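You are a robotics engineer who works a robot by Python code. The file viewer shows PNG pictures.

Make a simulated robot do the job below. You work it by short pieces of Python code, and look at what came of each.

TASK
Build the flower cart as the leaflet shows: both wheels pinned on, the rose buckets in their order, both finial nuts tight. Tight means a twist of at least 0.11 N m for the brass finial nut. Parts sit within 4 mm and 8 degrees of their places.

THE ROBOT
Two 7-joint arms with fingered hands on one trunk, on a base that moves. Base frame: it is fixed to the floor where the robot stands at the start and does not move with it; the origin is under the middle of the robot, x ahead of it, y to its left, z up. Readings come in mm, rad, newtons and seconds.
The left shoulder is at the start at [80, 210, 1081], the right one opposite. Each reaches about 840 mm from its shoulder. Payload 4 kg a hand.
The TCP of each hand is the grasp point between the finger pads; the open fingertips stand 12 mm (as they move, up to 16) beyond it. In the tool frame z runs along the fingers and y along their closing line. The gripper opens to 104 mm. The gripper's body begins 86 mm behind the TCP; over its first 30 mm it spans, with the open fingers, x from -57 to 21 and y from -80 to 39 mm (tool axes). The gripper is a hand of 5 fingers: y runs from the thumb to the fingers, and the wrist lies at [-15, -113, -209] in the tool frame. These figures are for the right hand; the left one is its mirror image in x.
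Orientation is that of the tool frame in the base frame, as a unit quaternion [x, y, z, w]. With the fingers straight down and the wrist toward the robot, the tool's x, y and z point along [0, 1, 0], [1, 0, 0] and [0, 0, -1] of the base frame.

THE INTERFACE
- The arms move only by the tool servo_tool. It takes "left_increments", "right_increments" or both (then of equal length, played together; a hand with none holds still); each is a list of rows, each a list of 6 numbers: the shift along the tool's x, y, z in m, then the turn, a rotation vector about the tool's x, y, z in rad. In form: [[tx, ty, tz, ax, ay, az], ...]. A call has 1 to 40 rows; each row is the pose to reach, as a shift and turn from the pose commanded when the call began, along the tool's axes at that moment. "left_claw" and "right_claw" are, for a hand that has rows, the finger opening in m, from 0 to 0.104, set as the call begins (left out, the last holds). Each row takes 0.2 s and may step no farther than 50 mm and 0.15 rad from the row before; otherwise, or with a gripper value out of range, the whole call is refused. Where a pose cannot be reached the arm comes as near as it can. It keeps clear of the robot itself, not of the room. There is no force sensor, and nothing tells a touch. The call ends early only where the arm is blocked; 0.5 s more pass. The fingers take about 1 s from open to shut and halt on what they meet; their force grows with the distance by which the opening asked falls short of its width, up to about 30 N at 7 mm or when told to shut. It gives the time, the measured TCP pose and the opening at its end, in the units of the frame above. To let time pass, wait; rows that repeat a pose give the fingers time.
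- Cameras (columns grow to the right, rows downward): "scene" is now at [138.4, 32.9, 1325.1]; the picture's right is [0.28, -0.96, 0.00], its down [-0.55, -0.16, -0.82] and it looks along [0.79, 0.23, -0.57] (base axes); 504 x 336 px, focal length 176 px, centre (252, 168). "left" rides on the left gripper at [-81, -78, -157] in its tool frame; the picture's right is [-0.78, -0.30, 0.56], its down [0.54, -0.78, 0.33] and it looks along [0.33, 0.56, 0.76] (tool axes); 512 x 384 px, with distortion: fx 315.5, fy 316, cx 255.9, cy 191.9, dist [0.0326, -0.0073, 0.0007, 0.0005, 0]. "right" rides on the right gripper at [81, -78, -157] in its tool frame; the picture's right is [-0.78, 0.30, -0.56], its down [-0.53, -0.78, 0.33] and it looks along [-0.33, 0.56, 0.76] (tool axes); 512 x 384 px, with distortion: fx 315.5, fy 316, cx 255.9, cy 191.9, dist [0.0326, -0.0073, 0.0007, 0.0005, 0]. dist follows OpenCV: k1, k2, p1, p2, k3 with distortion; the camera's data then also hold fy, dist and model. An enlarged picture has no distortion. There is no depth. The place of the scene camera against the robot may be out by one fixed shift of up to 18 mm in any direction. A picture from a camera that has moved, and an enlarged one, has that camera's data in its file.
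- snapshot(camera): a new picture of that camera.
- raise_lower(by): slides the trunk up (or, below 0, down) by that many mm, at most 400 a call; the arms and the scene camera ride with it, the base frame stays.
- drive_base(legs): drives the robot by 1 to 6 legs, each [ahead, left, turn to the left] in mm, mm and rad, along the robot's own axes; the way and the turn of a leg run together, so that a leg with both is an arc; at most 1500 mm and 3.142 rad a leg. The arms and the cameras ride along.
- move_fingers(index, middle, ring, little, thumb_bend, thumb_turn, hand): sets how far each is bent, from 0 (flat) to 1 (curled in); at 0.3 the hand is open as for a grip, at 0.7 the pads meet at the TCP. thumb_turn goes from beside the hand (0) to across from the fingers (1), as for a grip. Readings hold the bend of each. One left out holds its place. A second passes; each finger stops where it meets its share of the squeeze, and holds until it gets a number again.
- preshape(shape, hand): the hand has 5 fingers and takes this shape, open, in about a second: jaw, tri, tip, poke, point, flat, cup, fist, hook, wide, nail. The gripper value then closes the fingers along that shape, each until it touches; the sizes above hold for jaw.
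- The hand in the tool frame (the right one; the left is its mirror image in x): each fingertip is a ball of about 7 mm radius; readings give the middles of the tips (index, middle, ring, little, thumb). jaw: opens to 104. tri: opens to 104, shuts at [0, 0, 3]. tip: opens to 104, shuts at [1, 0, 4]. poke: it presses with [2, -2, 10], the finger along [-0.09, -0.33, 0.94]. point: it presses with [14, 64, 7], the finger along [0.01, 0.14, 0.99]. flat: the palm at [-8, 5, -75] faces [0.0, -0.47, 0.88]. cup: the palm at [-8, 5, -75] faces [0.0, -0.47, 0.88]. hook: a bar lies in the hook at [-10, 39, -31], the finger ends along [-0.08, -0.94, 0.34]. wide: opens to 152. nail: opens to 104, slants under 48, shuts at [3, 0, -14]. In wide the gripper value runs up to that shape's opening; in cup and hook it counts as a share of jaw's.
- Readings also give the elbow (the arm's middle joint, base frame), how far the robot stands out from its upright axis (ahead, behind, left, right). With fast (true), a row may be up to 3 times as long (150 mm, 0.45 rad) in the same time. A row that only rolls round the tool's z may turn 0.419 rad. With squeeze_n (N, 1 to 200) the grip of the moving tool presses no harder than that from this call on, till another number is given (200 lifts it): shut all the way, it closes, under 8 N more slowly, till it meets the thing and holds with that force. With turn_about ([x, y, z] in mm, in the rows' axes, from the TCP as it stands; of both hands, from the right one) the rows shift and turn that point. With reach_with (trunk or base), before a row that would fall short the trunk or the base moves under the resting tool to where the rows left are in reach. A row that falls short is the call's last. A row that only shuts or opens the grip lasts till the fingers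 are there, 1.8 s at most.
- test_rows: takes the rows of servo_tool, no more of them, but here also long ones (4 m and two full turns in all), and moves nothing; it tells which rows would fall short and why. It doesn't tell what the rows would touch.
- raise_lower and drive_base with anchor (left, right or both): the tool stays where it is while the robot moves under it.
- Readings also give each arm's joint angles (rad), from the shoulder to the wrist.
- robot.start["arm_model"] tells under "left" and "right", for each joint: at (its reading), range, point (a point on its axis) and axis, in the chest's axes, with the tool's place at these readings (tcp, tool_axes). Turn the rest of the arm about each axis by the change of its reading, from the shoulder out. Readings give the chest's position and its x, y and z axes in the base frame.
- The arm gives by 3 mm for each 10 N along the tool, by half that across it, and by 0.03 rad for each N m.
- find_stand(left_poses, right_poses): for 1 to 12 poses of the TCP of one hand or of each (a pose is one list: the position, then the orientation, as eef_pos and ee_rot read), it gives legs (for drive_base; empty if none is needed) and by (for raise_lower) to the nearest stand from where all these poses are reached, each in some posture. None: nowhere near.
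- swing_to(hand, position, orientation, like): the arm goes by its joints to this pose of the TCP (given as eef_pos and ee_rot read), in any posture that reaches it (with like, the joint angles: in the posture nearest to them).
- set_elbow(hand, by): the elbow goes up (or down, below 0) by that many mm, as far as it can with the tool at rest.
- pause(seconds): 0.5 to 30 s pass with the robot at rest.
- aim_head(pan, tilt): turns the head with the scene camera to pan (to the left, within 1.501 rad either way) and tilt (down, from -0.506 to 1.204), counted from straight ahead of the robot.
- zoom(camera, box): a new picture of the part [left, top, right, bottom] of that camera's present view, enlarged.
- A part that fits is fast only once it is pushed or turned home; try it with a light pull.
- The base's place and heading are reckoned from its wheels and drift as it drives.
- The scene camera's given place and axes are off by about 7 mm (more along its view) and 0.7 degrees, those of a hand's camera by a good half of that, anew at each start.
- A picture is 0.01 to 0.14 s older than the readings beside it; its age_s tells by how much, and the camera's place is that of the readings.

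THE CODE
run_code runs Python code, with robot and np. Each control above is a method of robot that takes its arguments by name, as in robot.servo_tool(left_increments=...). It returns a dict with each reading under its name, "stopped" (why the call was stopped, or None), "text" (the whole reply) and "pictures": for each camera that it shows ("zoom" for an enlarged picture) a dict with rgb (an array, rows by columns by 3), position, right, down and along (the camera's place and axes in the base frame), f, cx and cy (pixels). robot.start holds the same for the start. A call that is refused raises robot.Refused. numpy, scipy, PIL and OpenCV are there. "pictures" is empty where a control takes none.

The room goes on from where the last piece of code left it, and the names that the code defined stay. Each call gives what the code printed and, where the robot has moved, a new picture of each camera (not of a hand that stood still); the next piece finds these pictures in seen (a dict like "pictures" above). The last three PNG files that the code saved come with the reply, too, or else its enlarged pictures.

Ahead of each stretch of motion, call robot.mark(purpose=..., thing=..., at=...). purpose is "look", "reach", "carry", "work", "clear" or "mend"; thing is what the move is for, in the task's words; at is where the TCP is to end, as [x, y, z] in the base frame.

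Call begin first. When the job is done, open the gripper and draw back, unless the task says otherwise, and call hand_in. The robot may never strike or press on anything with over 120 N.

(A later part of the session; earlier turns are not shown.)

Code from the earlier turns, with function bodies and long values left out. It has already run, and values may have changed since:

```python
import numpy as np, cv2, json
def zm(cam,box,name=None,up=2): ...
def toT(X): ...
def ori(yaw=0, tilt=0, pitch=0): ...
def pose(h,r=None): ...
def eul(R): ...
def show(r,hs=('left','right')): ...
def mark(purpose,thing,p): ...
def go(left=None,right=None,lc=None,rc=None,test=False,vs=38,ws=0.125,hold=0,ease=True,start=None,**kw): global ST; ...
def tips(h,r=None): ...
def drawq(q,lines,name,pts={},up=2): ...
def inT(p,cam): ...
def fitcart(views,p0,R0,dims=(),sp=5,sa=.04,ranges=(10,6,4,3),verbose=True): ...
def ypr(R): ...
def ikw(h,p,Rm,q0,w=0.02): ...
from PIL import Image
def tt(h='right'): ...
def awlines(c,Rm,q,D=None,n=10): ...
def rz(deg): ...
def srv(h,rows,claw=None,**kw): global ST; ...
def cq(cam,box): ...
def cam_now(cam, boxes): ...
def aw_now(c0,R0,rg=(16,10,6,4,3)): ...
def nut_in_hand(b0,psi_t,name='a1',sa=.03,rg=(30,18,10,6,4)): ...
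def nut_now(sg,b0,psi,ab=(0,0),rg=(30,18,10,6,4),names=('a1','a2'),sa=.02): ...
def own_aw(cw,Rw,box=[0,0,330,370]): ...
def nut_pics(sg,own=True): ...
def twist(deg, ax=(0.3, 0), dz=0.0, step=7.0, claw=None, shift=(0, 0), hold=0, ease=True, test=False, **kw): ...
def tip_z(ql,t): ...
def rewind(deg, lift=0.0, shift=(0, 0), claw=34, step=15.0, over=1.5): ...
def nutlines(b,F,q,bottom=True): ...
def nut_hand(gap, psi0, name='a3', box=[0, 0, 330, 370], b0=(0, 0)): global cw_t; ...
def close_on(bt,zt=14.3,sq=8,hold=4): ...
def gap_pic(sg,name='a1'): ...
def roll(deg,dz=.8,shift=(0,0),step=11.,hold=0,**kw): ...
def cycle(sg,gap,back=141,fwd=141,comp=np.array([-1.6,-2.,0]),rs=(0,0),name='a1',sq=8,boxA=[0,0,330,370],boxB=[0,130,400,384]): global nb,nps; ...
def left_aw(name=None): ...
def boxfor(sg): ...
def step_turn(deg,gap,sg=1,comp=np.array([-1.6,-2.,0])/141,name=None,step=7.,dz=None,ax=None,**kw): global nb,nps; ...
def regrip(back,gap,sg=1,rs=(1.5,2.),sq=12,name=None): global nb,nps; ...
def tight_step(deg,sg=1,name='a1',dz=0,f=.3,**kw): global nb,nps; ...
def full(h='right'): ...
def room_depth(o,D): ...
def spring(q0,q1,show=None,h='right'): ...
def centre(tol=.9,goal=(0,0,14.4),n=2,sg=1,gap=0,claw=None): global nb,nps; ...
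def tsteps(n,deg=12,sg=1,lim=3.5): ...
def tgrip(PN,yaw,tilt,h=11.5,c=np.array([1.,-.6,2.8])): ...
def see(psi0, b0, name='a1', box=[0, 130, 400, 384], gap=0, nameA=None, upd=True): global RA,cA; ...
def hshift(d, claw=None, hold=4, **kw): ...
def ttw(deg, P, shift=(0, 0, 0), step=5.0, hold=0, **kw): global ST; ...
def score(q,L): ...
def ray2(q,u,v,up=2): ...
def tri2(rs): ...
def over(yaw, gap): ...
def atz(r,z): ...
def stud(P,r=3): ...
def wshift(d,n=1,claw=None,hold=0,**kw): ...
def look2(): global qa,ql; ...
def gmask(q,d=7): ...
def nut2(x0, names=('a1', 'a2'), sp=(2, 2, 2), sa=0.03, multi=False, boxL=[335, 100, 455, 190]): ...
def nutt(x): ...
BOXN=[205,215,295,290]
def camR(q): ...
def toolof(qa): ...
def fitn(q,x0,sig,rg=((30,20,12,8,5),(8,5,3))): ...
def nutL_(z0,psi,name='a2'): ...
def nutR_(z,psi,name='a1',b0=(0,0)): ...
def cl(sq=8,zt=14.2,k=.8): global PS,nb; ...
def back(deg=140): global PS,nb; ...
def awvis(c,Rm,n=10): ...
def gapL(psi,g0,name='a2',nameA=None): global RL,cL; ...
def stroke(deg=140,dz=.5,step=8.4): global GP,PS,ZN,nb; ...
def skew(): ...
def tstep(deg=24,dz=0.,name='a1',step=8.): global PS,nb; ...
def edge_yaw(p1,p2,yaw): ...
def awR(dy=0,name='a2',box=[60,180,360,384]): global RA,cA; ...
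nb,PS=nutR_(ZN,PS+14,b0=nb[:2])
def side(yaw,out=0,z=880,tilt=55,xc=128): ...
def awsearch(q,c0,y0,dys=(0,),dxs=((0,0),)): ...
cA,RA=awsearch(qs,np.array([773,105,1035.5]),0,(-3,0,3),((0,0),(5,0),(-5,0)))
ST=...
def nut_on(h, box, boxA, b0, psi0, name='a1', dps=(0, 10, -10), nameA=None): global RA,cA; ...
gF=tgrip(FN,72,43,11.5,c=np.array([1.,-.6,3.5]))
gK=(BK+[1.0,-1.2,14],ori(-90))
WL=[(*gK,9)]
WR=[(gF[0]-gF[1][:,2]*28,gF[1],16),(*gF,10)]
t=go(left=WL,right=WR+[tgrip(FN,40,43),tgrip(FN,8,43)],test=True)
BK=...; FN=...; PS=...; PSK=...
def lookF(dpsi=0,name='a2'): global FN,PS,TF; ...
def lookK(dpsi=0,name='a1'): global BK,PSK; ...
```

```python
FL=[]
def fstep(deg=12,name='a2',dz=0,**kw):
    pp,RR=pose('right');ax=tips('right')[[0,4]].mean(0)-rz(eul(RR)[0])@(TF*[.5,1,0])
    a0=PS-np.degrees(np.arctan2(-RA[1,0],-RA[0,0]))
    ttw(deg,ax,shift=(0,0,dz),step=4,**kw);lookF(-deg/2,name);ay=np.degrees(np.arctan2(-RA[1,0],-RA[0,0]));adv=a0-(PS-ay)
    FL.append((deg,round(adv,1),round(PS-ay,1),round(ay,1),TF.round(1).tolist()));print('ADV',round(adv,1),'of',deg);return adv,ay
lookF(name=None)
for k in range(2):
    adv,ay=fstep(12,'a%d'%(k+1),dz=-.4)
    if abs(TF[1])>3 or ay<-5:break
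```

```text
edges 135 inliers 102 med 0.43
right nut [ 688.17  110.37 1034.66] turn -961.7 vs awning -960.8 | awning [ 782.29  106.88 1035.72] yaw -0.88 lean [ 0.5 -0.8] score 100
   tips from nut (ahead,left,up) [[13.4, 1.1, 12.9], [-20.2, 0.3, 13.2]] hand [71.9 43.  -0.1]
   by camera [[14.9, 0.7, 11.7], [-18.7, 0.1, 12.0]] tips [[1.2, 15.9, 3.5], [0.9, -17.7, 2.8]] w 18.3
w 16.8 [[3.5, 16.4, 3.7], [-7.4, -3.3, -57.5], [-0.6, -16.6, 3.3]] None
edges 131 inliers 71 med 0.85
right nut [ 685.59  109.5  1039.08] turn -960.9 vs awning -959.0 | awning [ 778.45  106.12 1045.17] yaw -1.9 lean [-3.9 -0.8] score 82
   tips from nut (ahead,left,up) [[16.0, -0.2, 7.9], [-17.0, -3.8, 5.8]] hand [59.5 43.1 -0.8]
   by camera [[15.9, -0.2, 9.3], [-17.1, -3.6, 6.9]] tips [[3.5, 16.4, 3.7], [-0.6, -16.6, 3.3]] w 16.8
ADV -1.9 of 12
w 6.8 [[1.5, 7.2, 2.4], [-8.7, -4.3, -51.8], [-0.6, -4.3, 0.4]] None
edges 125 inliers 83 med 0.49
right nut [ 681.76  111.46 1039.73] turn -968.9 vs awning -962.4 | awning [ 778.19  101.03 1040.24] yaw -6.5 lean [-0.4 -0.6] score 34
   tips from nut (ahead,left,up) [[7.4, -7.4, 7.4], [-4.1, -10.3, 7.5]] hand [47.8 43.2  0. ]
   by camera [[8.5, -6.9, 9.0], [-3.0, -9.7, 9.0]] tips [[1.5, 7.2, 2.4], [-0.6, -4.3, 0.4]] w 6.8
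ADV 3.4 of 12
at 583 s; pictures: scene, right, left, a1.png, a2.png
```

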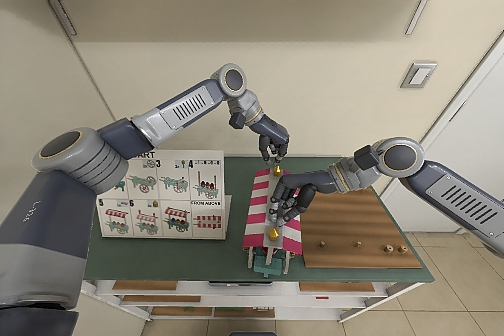

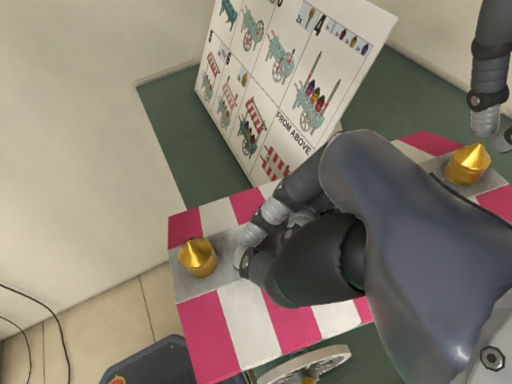

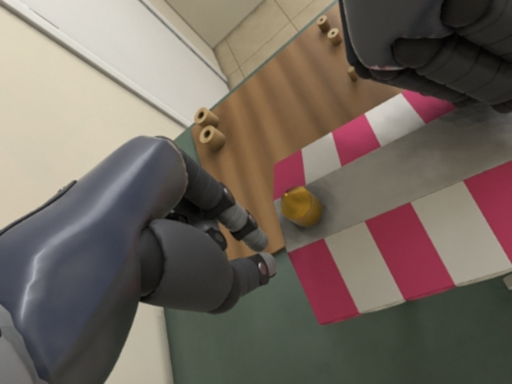

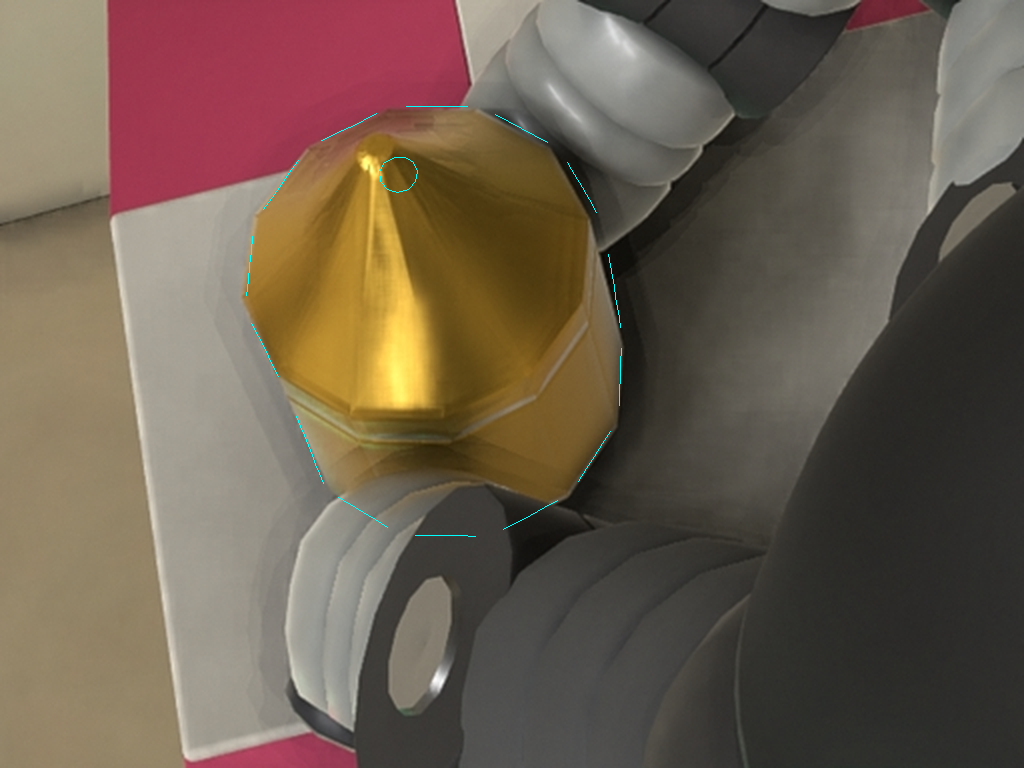

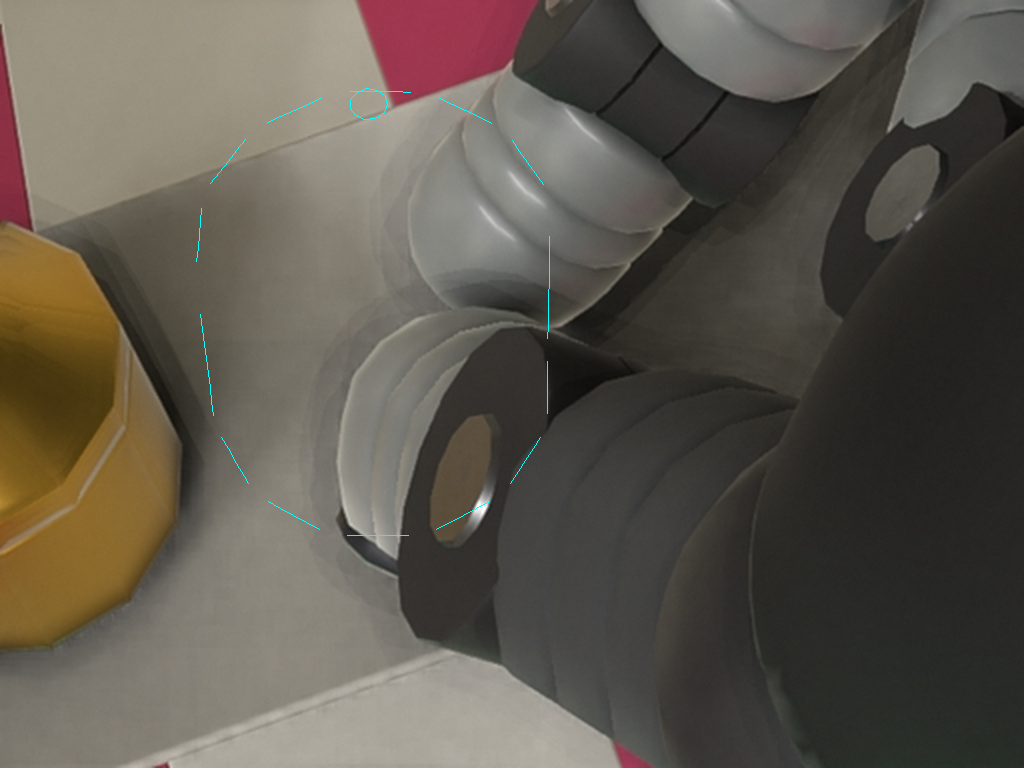

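```python
qs=inT(zm('scene',[222,160,332,290],'a1'),'scene')
s=robot.snapshot(camera='left');Image.fromarray(s['pictures']['left']['rgb']).resize((1024,768),Image.LANCZOS).save('a2.png')
s=robot.snapshot(camera='right');Image.fromarray(s['pictures']['right']['rgb']).resize((1024,768),Image.LANCZOS).save('a3.png')
print(pose('left')[0],tt('left'),pose('right')[0],tt())
```

```text
[ 877.82  104.44 1050.4 ] [[-1.6, 5.4, 3.3], [9.2, -3.8, -52.1], [-0.2, -8.1, 1.8]] [ 689.41  104.83 1047.9 ] [[1.5, 7.2, 2.4], [-8.7, -4.3, -51.8], [-0.6, -4.3, 0.4]]
at 583 s; pictures: a1.png, a2.png, a3.png
```

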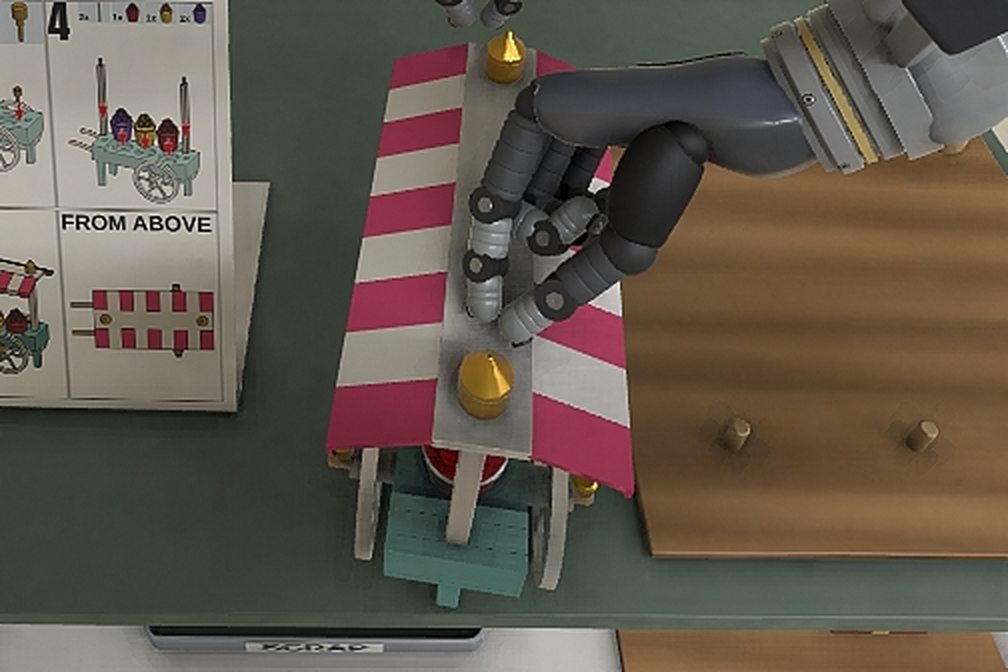

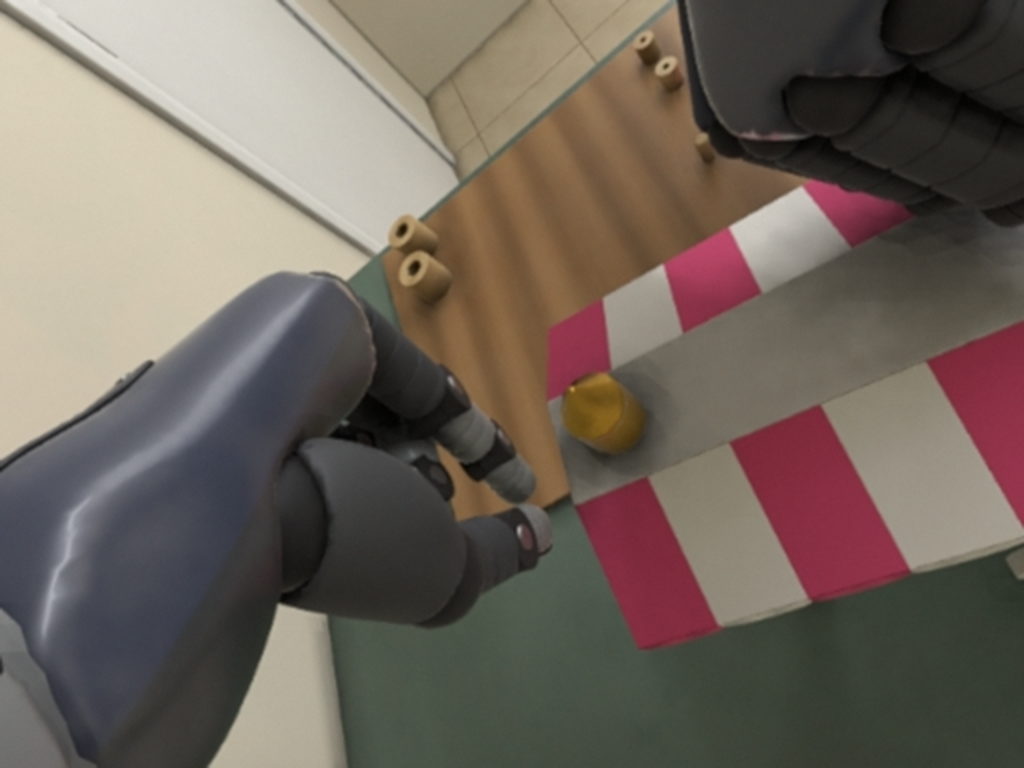

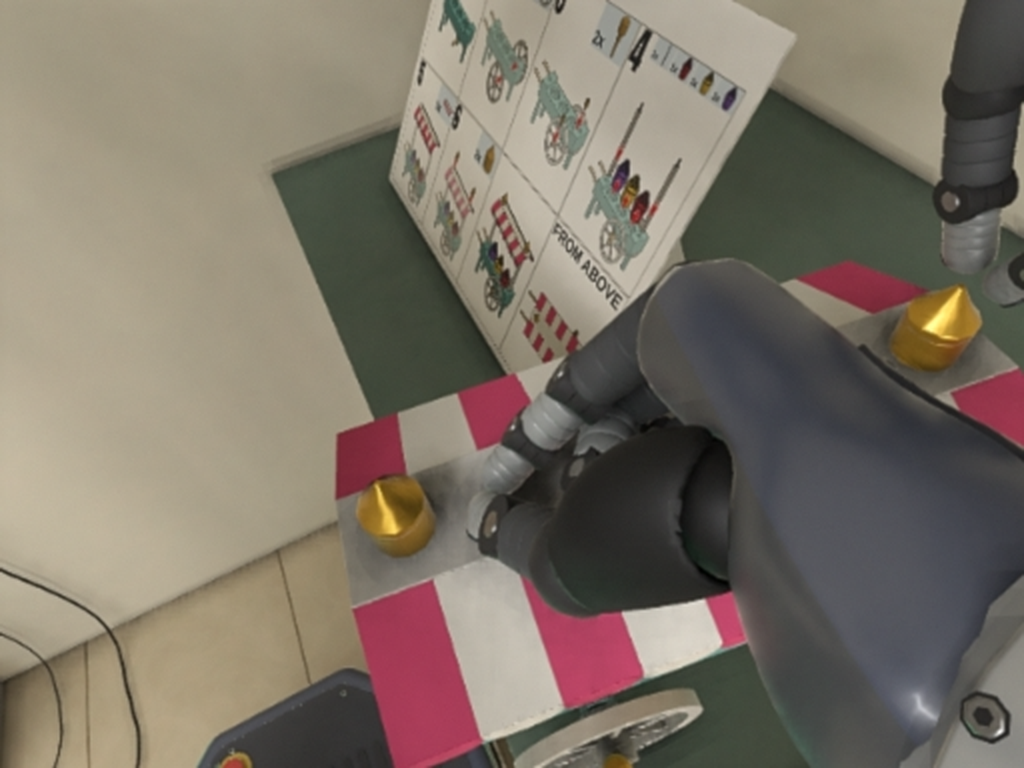

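```python
cA,RA=awsearch(qs,np.array([757,101,1036.]),-6.5,(-2,0,2),((0,0),(4,0),(-4,0)));drawq(qs,awlines(cA,RA,qs),'a1')
qb=inT(zm('left',[250,80,512,330]),'left');c,Rm=awsearch(qb,cA,-6.5);drawq(qb,awlines(c,Rm,qb),'a2')
qr=inT(zm('right',[150,110,512,384]),'right');c,Rm=awsearch(qr,cA,-6.5)
q2=inT(zm('scene',[238,238,306,289]),'scene');cB,RB,_D,cv=fitcart([q2],cA-[0,0,141],rz(-6.5),sp=4,sa=.02,ranges=(20,12,8,5,3));print(cB,ypr(RB),'awning in cart',RB.T@(cA-cB));drawq(q2,cv(q2),'a3')
```

```text
awning [ 751.88  104.81 1033.83] [ 0.48 -0.47 -6.98] score 97 front [ 659.18  116.16 1033.11] back [ 844.59   93.45 1034.55]
awning [ 752.2   105.61 1036.34] [ 0.4   0.04 -6.96] score 50 front [ 659.49  116.92 1036.44] back [ 844.91   94.29 1036.24]
awning [ 751.61  105.76 1036.26] [ 0.91 -0.11 -6.94] score 60 front [ 658.89  117.06 1036.17] back [ 844.32   94.47 1036.35]
edges 223 inliers 178 med 0.32
[751.63 106.02 893.74] [-7.41 -0.18  0.22] awning in cart [  0.84  -0.63 140.09]
at 583 s; pictures: a1.png, a2.png, a3.png
```

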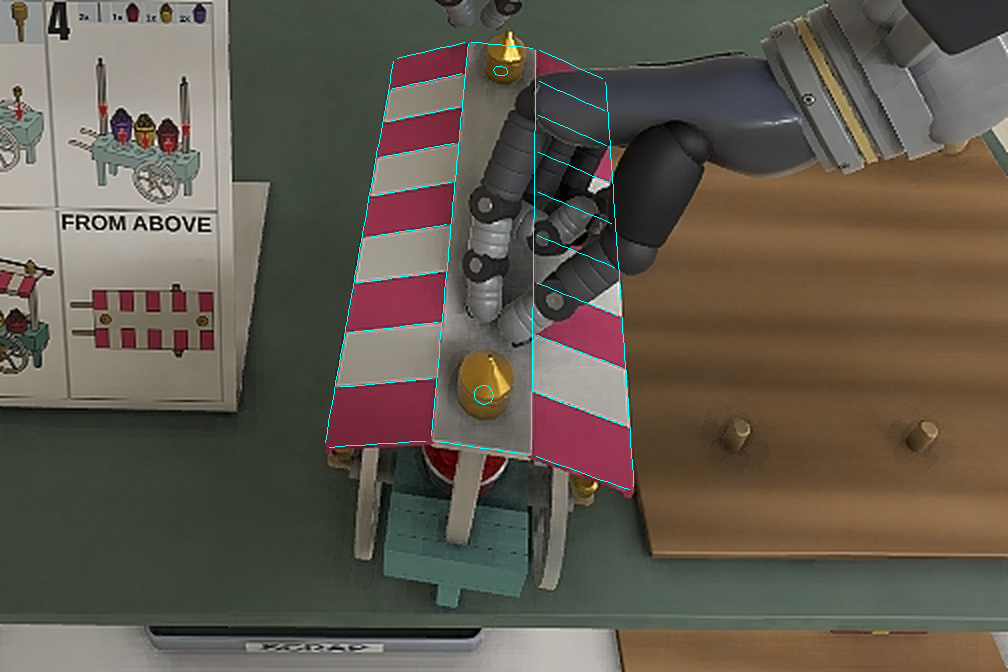

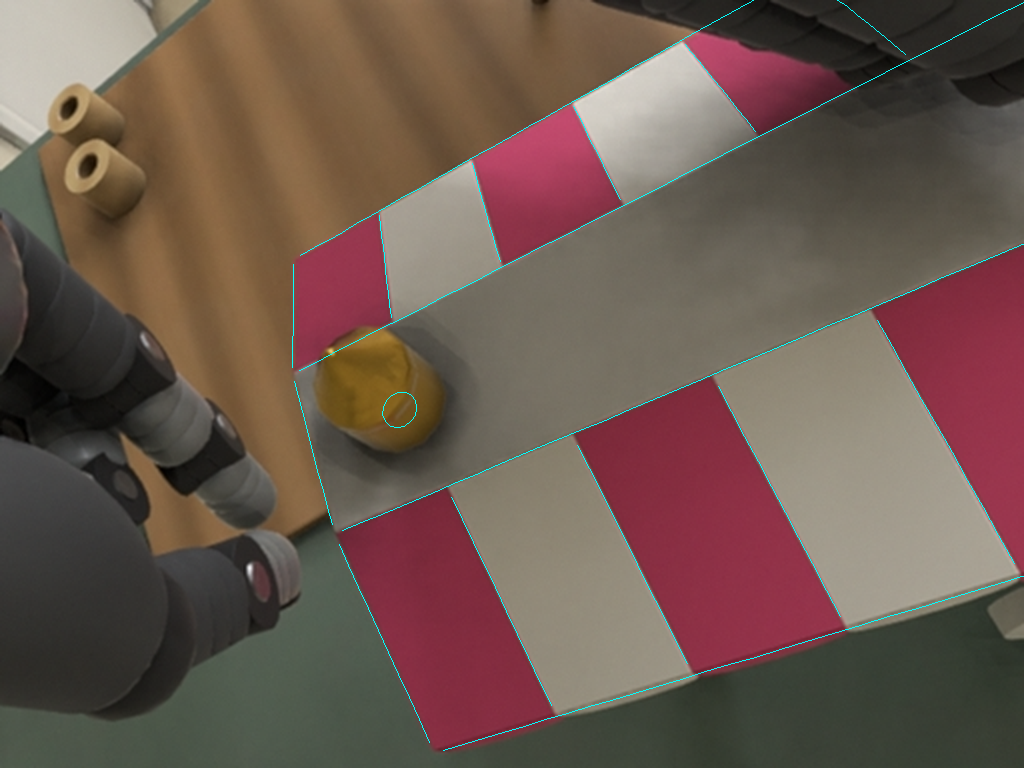

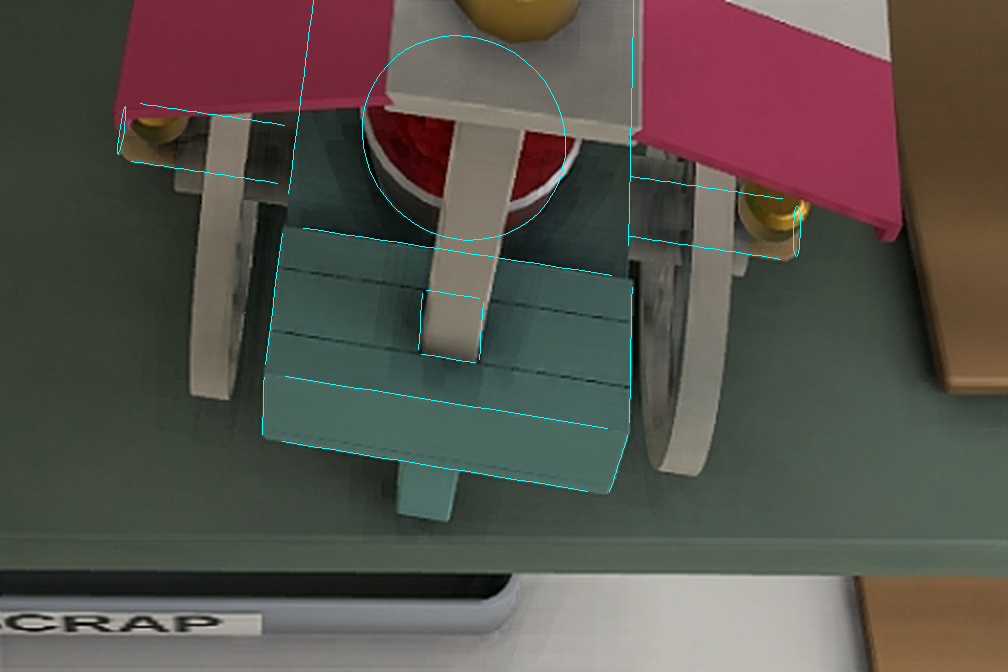

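```python
cA,RA=np.array([751.8,105.6,1035.5]),rz(180-7)
FN,PS=nut_on('right',[158,228,238,288],[150,110,512,384],np.array([658.6,117.8,1035.5]),-961-7,'a1')
BK,PSK=nut_on('left',[262,177,342,237],[250,80,512,330],np.array([844.6,93.2,1035.5]),13-7,'a2')
pl,Rl=pose('left');pp,RR=pose('right')
q0=np.array(ST['right_joint angles'])
for p in (FN,FN+[42,-8,0]):
    for yw in (135,120,90,60,30):print(yw,end=' ');q0=ikw('right',p+[0,0,14],ori(yw),q0)
q0=ikw('left',BK+[0,0,14],ori(-97),np.array(ST['left_joint angles']));q0=ikw('left',BK+[42,16,14],ori(-90),q0)
```

```text
edges 241 inliers 194 med 0.25
right nut [ 658.54  118.32 1035.17] turn -968.8 vs awning -961.8 | awning [ 751.62  105.76 1036.27] yaw -6.94 lean [-0.2 -0.9] score 101
   tips from nut (ahead,left,up) [[18.0, -29.2, 12.0], [6.5, -32.1, 12.0]] hand [47.8 43.2  0. ]
edges 218 inliers 190 med 0.21
left nut [ 844.65   92.73 1035.62] turn 6.2 vs awning 13.1 | awning [ 752.2   105.61 1036.36] yaw -6.96 lean [ 0.  -0.4] score 101
   tips from nut (ahead,left,up) [[-6.2, 31.6, 11.5], [-19.7, 33.0, 13.0]] hand [-89.8  -0.3  -0.1]
135 right q [ 0.49  1.49 -1.13  1.74  2.14 -1.68 -0.95] e 0.0 0.0 elb [ 680. -213. 1128.] wr [ 749.   49. 1258.]
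120 right q [ 0.59  1.5  -1.13  1.84  2.08 -1.55 -0.73] e 0.0 0.0 elb [ 665. -237. 1129.] wr [ 728.   27. 1258.]
90 right q [ 0.73  1.55 -1.13  2.05  1.89 -1.34 -0.19] e 0.0 0.0 elb [ 638. -271. 1143.] wr [ 674.    5. 1258.]
60 right q [ 0.76  1.67 -1.12  2.23  1.62 -1.29  0.51] e 0.0 0.0 elb [ 631. -277. 1180.] wr [ 615.   12. 1258.]
30 right q [ 0.62  1.88 -1.15  2.31  1.46 -1.45  1.28] e 0.0 0.0 elb [ 649. -240. 1244.] wr [ 568.   49. 1258.]
135 right q [ 0.37  1.33 -0.92  1.58  1.95 -1.92 -0.98] e 0.0 0.0 elb [ 688. -176. 1077.] wr [ 791.   41. 1258.]
120 right q [ 0.45  1.31 -0.92  1.69  1.88 -1.82 -0.76] e 0.0 0.0 elb [ 677. -195. 1070.] wr [ 770.   19. 1258.]
90 right q [ 0.57  1.28 -0.91  1.91  1.68 -1.67 -0.26] e 0.0 0.0 elb [ 657. -222. 1061.] wr [ 716.   -3. 1258.]
60 right q [ 0.59  1.3  -0.92  2.11  1.41 -1.66  0.33] e 0.0 0.0 elb [ 655. -229. 1069.] wr [ 657.    4. 1258.]
30 right q [ 0.48  1.41 -0.98  2.21  1.18 -1.84  0.98] e 0.0 0.0 elb [ 680. -206. 1101.] wr [ 610.   41. 1258.]
left q [ 0.2   1.67 -1.34  1.09  2.01 -1.36 -0.8 ] e 0.0 0.0 elb [ 705.  442. 1185.] wr [ 873.  203. 1259.]
left q [ 0.19  1.67 -1.35  0.96  1.99 -1.35 -0.8 ] e 0.0 0.0 elb [ 706.  439. 1188.] wr [ 902.  222. 1259.]
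at 583 s; pictures: a1.png, a2.png
```

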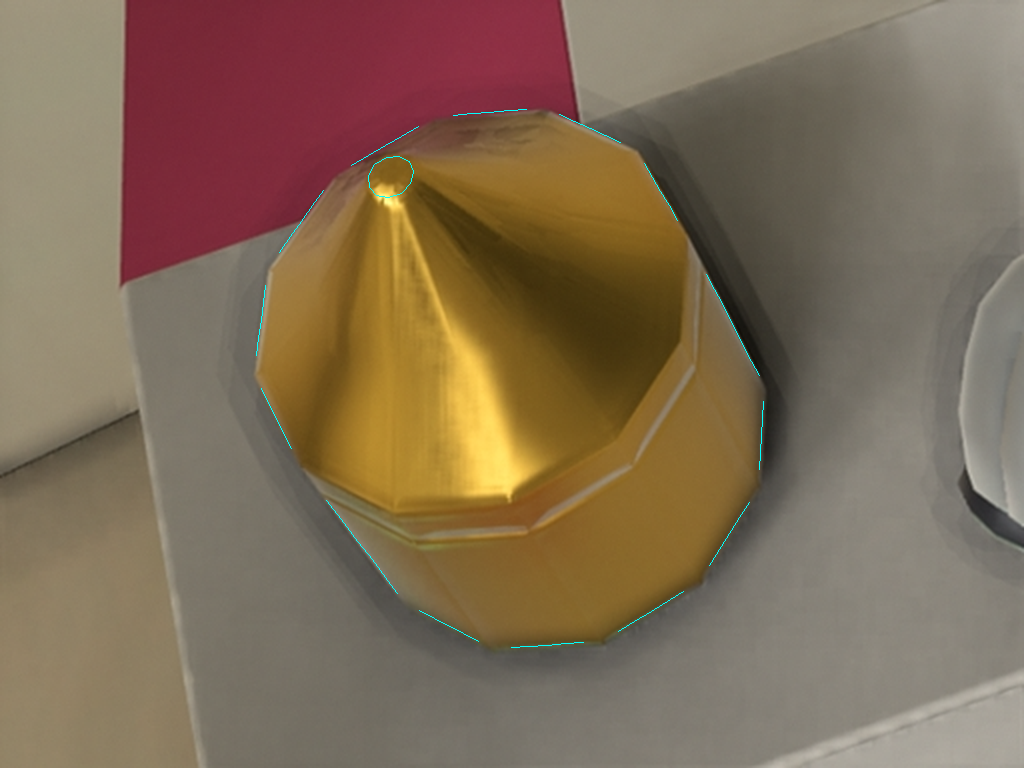

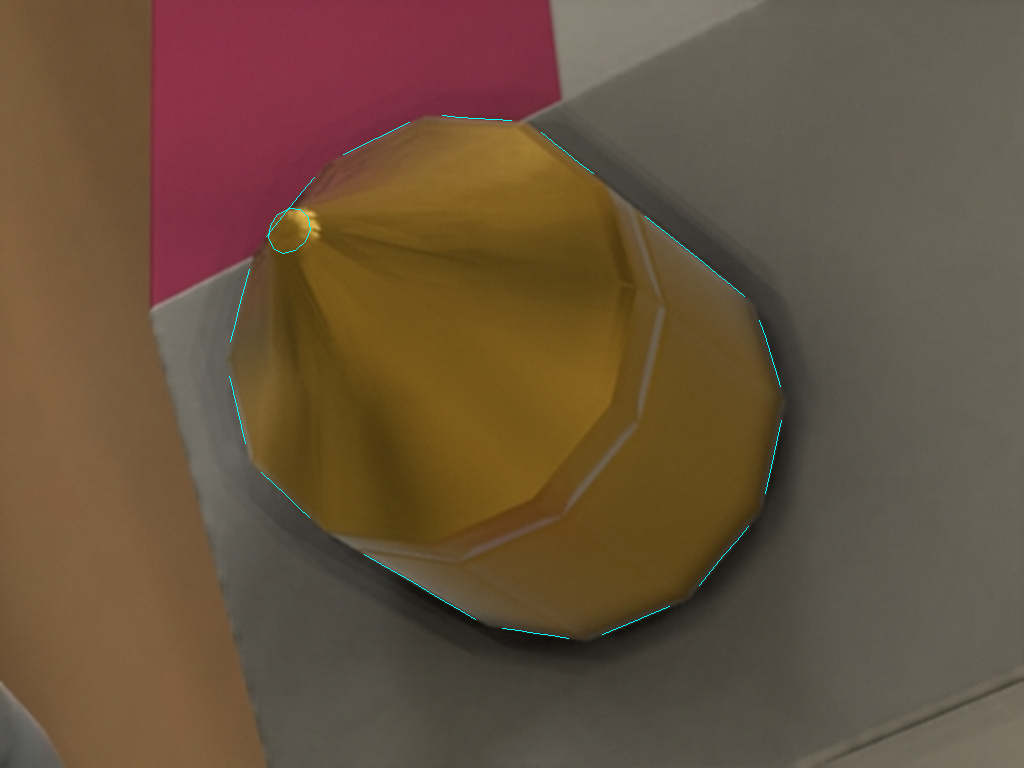

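```python
mark('mend','front brass finial nut',FN+[0,0,14])
WR=[(pp+[0,0,28],RR,18),(FN+[12,-6,62],ori(95,14)),(FN+[0,0,52],ori(125))]
WL=[(pl+[0,0,30],Rl,18),(BK+[0,0,52],ori(-92))]
t=go(left=WL+[(BK+[0,0,14],ori(-92))],right=WR+[(FN+[0,0,14],ori(125))],test=True)
if 'every row' in t['text']:
    go(left=WL,right=WR)
    ST=robot.preshape(shape='tri',hand='right');ST=robot.preshape(shape='tri',hand='left');print(tt(),tt('left'))
    FN,PS=nut_on('right',[178,232,258,292],[100,170,400,384],FN,PS,'a1')
    BK,PSK=nut_on('left',[250,233,330,293],[230,140,512,370],BK,PSK,'a2')
```

```text
19 rows: every row is in reach
left fingertips at the last pose, as now bent (base frame): [[743.0, 411.0, 1045.0], [748.0, 425.0, 1096.0], [762.0, 434.0, 1106.0], [771.0, 439.0, 1112.0], [738.0, 426.0, 1046.0]]
right fingertips at the last pose, as now bent (base frame): [[550.0, 372.0, 1044.0], [566.0, 374.0, 1096.0], [578.0, 385.0, 1104.0], [584.0, 395.0, 1110.0], [563.0, 365.0, 1046.0]]
18 rows
left [ 844.8   93.6 1088.8] [-91.9   0.3   0.2] w 0.0 q [ 0.21  1.77 -1.33  1.1   2.04 -1.36 -0.68] elb [ 700.  448. 1211.]
right [ 657.7  119.4 1085.6] [125.3   0.1  -0.2] w 0.0 q [ 0.52  1.56 -1.02  1.76  2.16 -1.67 -0.74] elb [ 676. -216. 1145.]
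  err [0.2 0.9 1.2] [-0.19 -0.31  0.06]
  err [-0.9  1.1 -1.6] [-0.23 -0.02  0.26]
[[8.8, 57.9, 2.8], [-8.6, 59.2, 3.6], [-0.3, -58.4, 1.3]] [[-7.4, 54.3, 3.4], [8.5, 50.9, 5.5], [-0.5, -56.2, 2.3]]
edges 177 inliers 151 med 0.18
right nut [ 660.11  120.38 1035.11] turn -968.7 vs awning -961.4 | awning [ 752.71  107.04 1036.33] yaw -7.2 lean [ 0.1 -0.1] score 102
   tips from nut (ahead,left,up) [[58.6, 12.0, 47.7], [-57.7, 2.9, 49.6]] hand [125.3   0.3  -0.2]
edges 268 inliers 246 med 0.25
left nut [ 845.09   92.23 1035.76] turn 6.0 vs awning 13.2 | awning [ 752.63  105.08 1035.77] yaw -7.29 lean [-0.  -0.2] score 101
   tips from nut (ahead,left,up) [[52.9, -6.6, 48.7], [-57.6, 0.3, 49.5]] hand [-91.9   0.2   0.2]
at 590 s; pictures: scene, right, left, a1.png, a2.png
```

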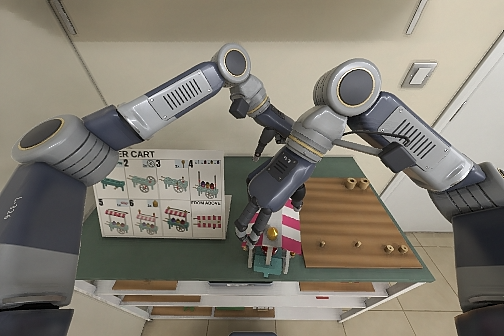

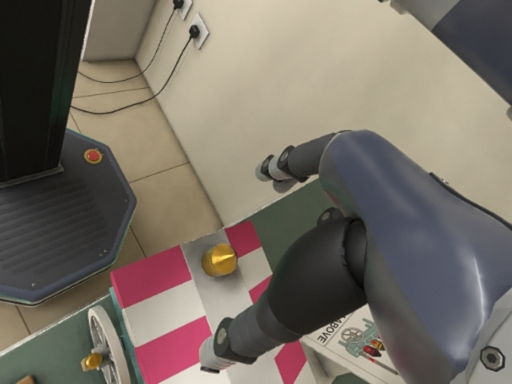

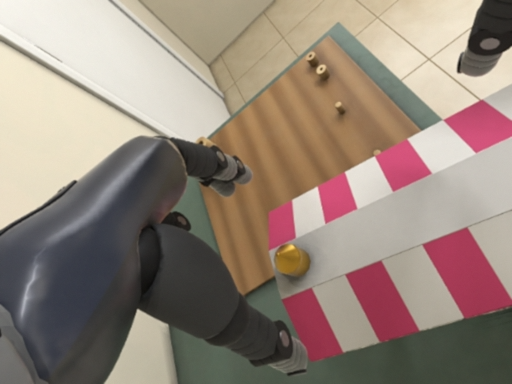

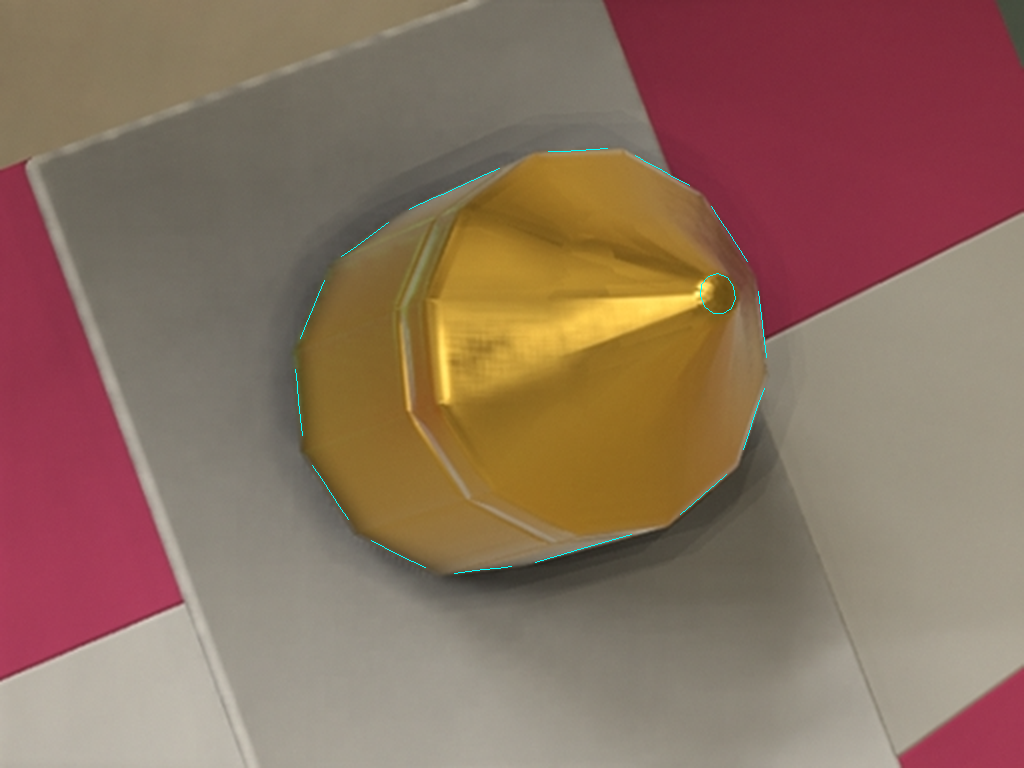

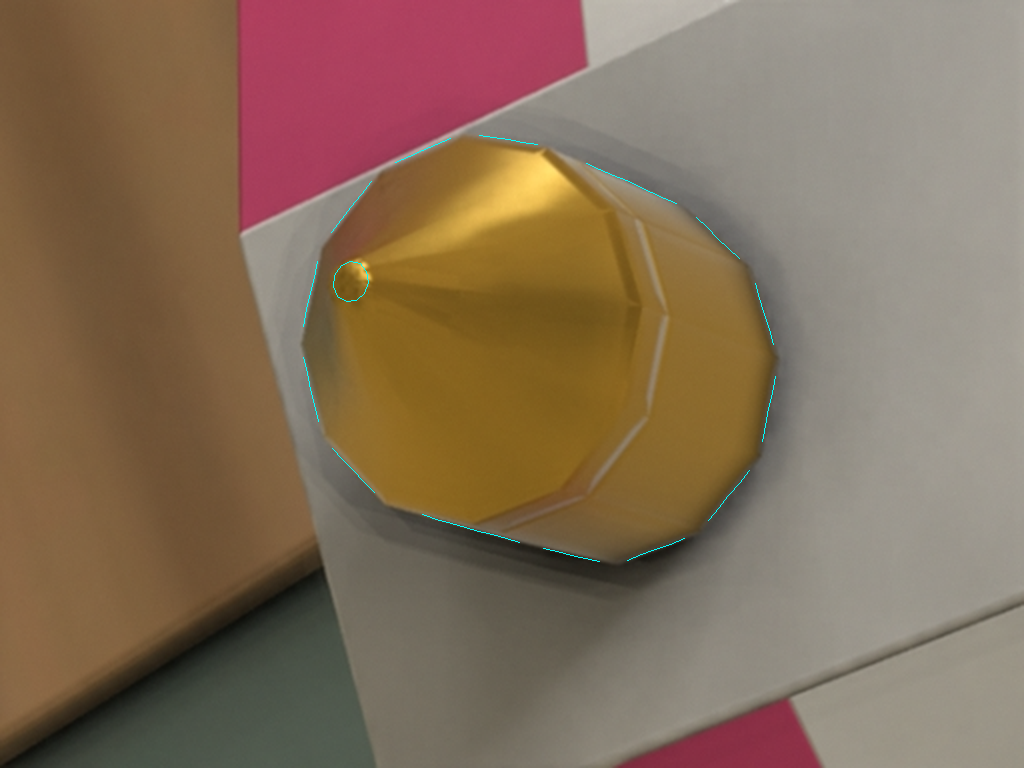

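```python
Rr,Rk=ori(125),ori(-92)
go(left=[(BK*[1,1,0]+[0,0,1035.5]-Rk@[.8,-.3,14.3],Rk,9)],right=[(FN*[1,1,0]+[-.5,-.5,1035.5]-Rr@[-.6,-.3,14.3],Rr,9)],lc=35,rc=35)
BOXL=[217,215,307,290]
qa=inT(zm('left',BOXL),'left');pp,RR=pose('left');MCL=camR(qa).T@RR
CCL=np.array([-81.,-78,-157])+RR.T@(qa['position']-toT(np.array(robot.snapshot(camera='left')['pictures']['left']['position'])))
def lookH(h,dpsi=0,name='a1'):
    global FN,PS,BK,PSK,nb,nbL
    if h=='right':
        FN,PS=nut_on('right',BOXN,[60,170,380,384],FN,PS+dpsi,name);qa=inT(zm('right',BOXN),'right');pt,Rt=toolof(qa);nb=Rt.T@(FN-pt);print('   nut in tool',nb,tt(),'vs hand',round((PS-eul(Rt)[0])%30,1))
    else:
        BK,PSK=nut_on('left',BOXL,[230,140,512,370],BK,PSK+dpsi,name);qa=inT(zm('left',BOXL),'left');Rt=camR(qa)@MCL;pt=qa['position']-Rt@CCL;nbL=Rt.T@(BK-pt);print('   nut in tool',nbL,tt('left'),'vs hand',round((PSK-eul(Rt)[0])%30,1))
lookH('right');lookH('left',name='a2')
```

```text
6 rows
left [ 843.8   92.7 1048.2] [-91.9   0.2   0.2] w 36.5 q [ 0.22  1.68 -1.36  1.16  1.98 -1.29 -0.68] elb [ 704.  449. 1188.]
right [ 659.1  120.6 1050.6] [124.8  -0.1   0.4] w 29.9 q [ 0.55  1.47 -1.1   1.81  2.08 -1.62 -0.78] elb [ 669. -223. 1122.]
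  err [-0.5  0.7 -1.6] [-0.16 -0.2   0.06]
  err [0.1 0.8 0.8] [ 0.33  0.15 -0.25]
edges 156 inliers 127 med 0.22
right nut [ 658.35  120.15 1035.02] turn -968.7 vs awning -961.5 | awning [ 751.08  107.2  1035.1 ] yaw -7.27 lean [-0. -0.] score 97
   tips from nut (ahead,left,up) [[20.2, 7.3, 12.8], [-16.2, -0.8, 13.6]] hand [124.8  -0.1   0.4]
   nut in tool [ 0.2  -0.34 15.18] [[8.2, 20.2, 2.9], [-8.6, 21.7, 3.1], [0.1, -16.2, 1.9]] vs hand 16.5
edges 222 inliers 198 med 0.24
left nut [ 844.89   92.2  1035.3 ] turn 5.7 vs awning 13.2 | awning [ 752.5   105.56 1035.69] yaw -7.44 lean [0.2 0.1] score 92
   tips from nut (ahead,left,up) [[22.9, -10.1, 9.2], [-28.6, -1.3, 9.8]] hand [-91.9   0.2   0.2]
   nut in tool [-1.16 -1.03 13.5 ] [[-9.0, 23.3, 3.7], [9.4, 23.7, 3.8], [-0.2, -28.2, 3.0]] vs hand 7.7
at 591 s; pictures: scene, right, left, a1.png, a2.png
```

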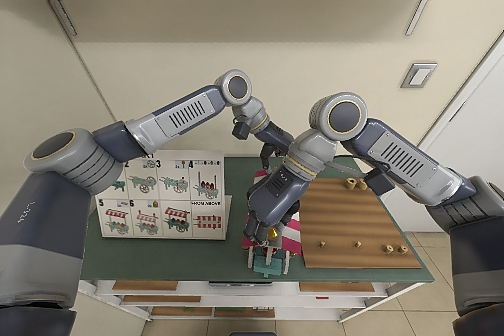

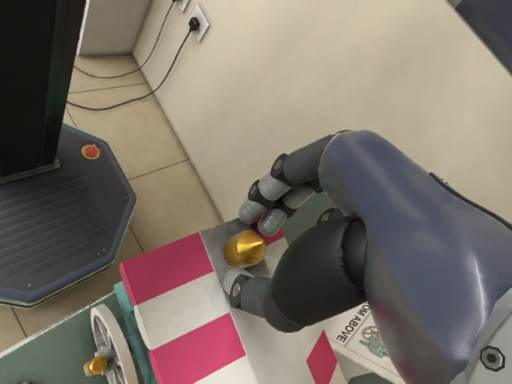

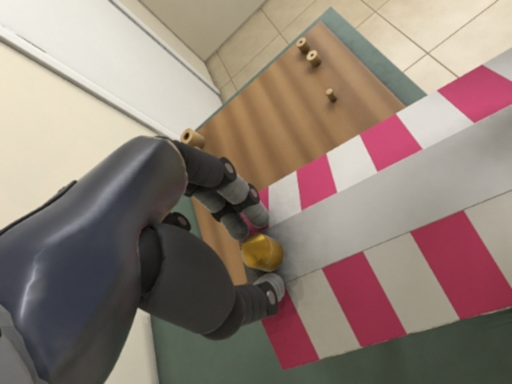

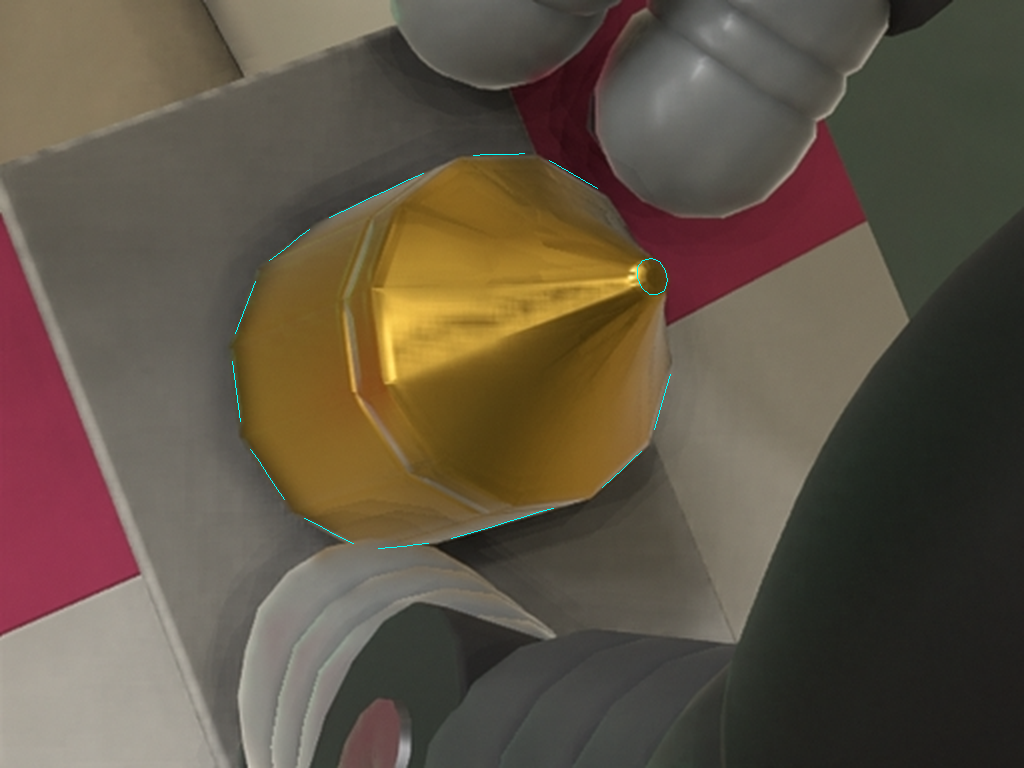

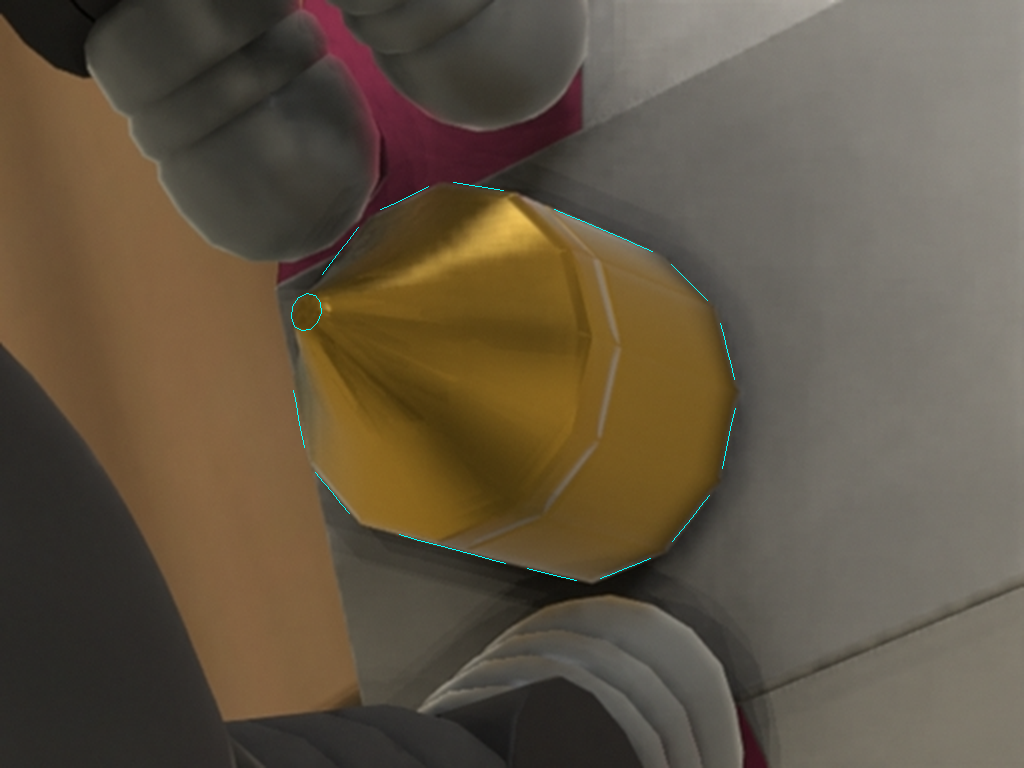

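```python
def both(L,R_,lc=None,rc=None,**kw):
    global ST
    cv=lambda rr:[[float(v) for v in [r[0]/1e3,r[1]/1e3,r[2]/1e3,*np.radians(r[3:6])]] for r in rr]
    a=dict(left_increments=cv(L),right_increments=cv(R_))
    if lc is not None:a['left_claw']=lc/1e3
    if rc is not None:a['right_claw']=rc/1e3
    ST=robot.servo_tool(**a,**kw);show(ST,['left','right'])
mark('mend','flower cart',pose('right')[0]+[38,-9,0])
both([[-1.6,-.4,-.6,0,0,0]]*6,[[.6,0,.8,0,0,0]]*6,lc=0,rc=0,squeeze_n=8)
lookH('right',name=None);lookH('left',name=None)
assert np.hypot(*nb[:2])<3 and np.hypot(*nbL[:2])<3
pl,Rl=pose('left');pp,RR=pose('right');A0=cA+RA@[45.2,0,0];y0=-7.3
def mv(p,s):
    A=A0+np.array([38*s,-4.8*s+2.4*s*s,0]);return A+rz(-y0*s)@(p-A0)
WR=[(mv(pp,s)+[0,0,dz],RR,7) for s,dz in ((.12,-1.3),(.5,-1.3),(.88,-1.3),(1,-.3))]
WL=[(mv(pl,s)+[0,0,dz],Rl,7) for s,dz in ((.12,2),(.5,2),(.88,2),(1,-.3))]
go(left=WL,right=WR)
FN,BK,cA,RA=mv(FN,1),mv(BK,1),mv(cA,1),rz(-y0)@RA
lookH('right',7,'a1');lookH('left',7,'a2')
```

```text
left [ 842.6   92.1 1049.8] [-91.9   0.2   0.2] w 14.5 q [ 0.23  1.68 -1.36  1.17  1.98 -1.29 -0.67] elb [ 702.  453. 1190.]
right [ 659.7  119.4 1050. ] [124.7   0.    0.4] w 9.4 q [ 0.55  1.47 -1.1   1.81  2.08 -1.62 -0.78] elb [ 671. -227. 1122.]
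edges 148 inliers 118 med 0.24
right nut [ 659.66  118.72 1034.68] turn -967.8 vs awning -960.9 | awning [ 752.5   106.37 1034.97] yaw -6.93 lean [-0.2 -0.4] score 89
   tips from nut (ahead,left,up) [[12.3, 8.3, 10.2], [-16.1, -0.8, 12.1]] hand [124.7   0.    0.4]
   nut in tool [ 1.12 -1.53 14.2 ] [[8.7, 11.8, 5.2], [-8.6, 8.2, 2.7], [-0.4, -16.6, 3.1]] vs hand 17.4
edges 221 inliers 191 med 0.3
left nut [ 844.05   92.14 1035.35] turn 6.4 vs awning 13.4 | awning [ 751.46  104.96 1035.97] yaw -7.04 lean [ 0.3 -0.3] score 77
   tips from nut (ahead,left,up) [[11.7, -9.1, 10.7], [-15.9, -0.6, 10.5]] hand [-91.9   0.2   0.2]
   nut in tool [ 1.73 -0.33 14.4 ] [[-7.7, 11.6, 3.7], [8.1, 13.1, 4.9], [0.8, -16.0, 3.9]] vs hand 8.3
8 rows
left [ 881.4  105.6 1050.1] [-92.2   0.1   0.1] w 11.9 q [ 0.18  1.68 -1.35  0.97  2.01 -1.36 -0.82] elb [ 707.  441. 1185.]
right [ 698.1  111.4 1049.5] [124.8   0.    0.4] w 9.9 q [ 0.54  1.48 -1.1   1.67  2.08 -1.67 -0.9 ] elb [ 672. -223. 1123.]
  err [-0.5 -1.5  0.6] [ 0.03  0.11 -0.23]
  err [ 1.1  0.4 -0.2] [ 0.  -0.   0.1]
edges 161 inliers 129 med 0.23
right nut [ 697.25  109.79 1036.61] turn -961.4 vs awning -961.8 | awning [ 790.75  109.72 1036.29] yaw 0.4 lean [ 0.2 -0.4] score 92
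   tips from nut (ahead,left,up) [[11.8, 7.6, 9.3], [-16.5, -2.3, 9.2]] hand [124.8   0.    0.4]
   nut in tool [ 1.37 -1.85 13.41] [[9.2, 11.0, 3.7], [-9.0, 8.8, 4.1], [-0.7, -17.3, 3.6]] vs hand 23.6
edges 212 inliers 160 med 0.43
left nut [ 884.59  106.23 1035.41] turn 12.2 vs awning 12.2 | awning [ 791.3   107.75 1036.81] yaw 0.04 lean [ 0.9 -0.1] score 73
   tips from nut (ahead,left,up) [[12.6, -12.5, 10.7], [-15.2, -3.7, 11.3]] hand [-92.2   0.1   0.1]
   nut in tool [ 1.36 -0.45 14.79] [[-9.3, 11.9, 4.0], [8.2, 11.7, 4.1], [-0.5, -15.9, 3.3]] vs hand 14.4
at 595 s; pictures: scene, right, left, a1.png, a2.png
```

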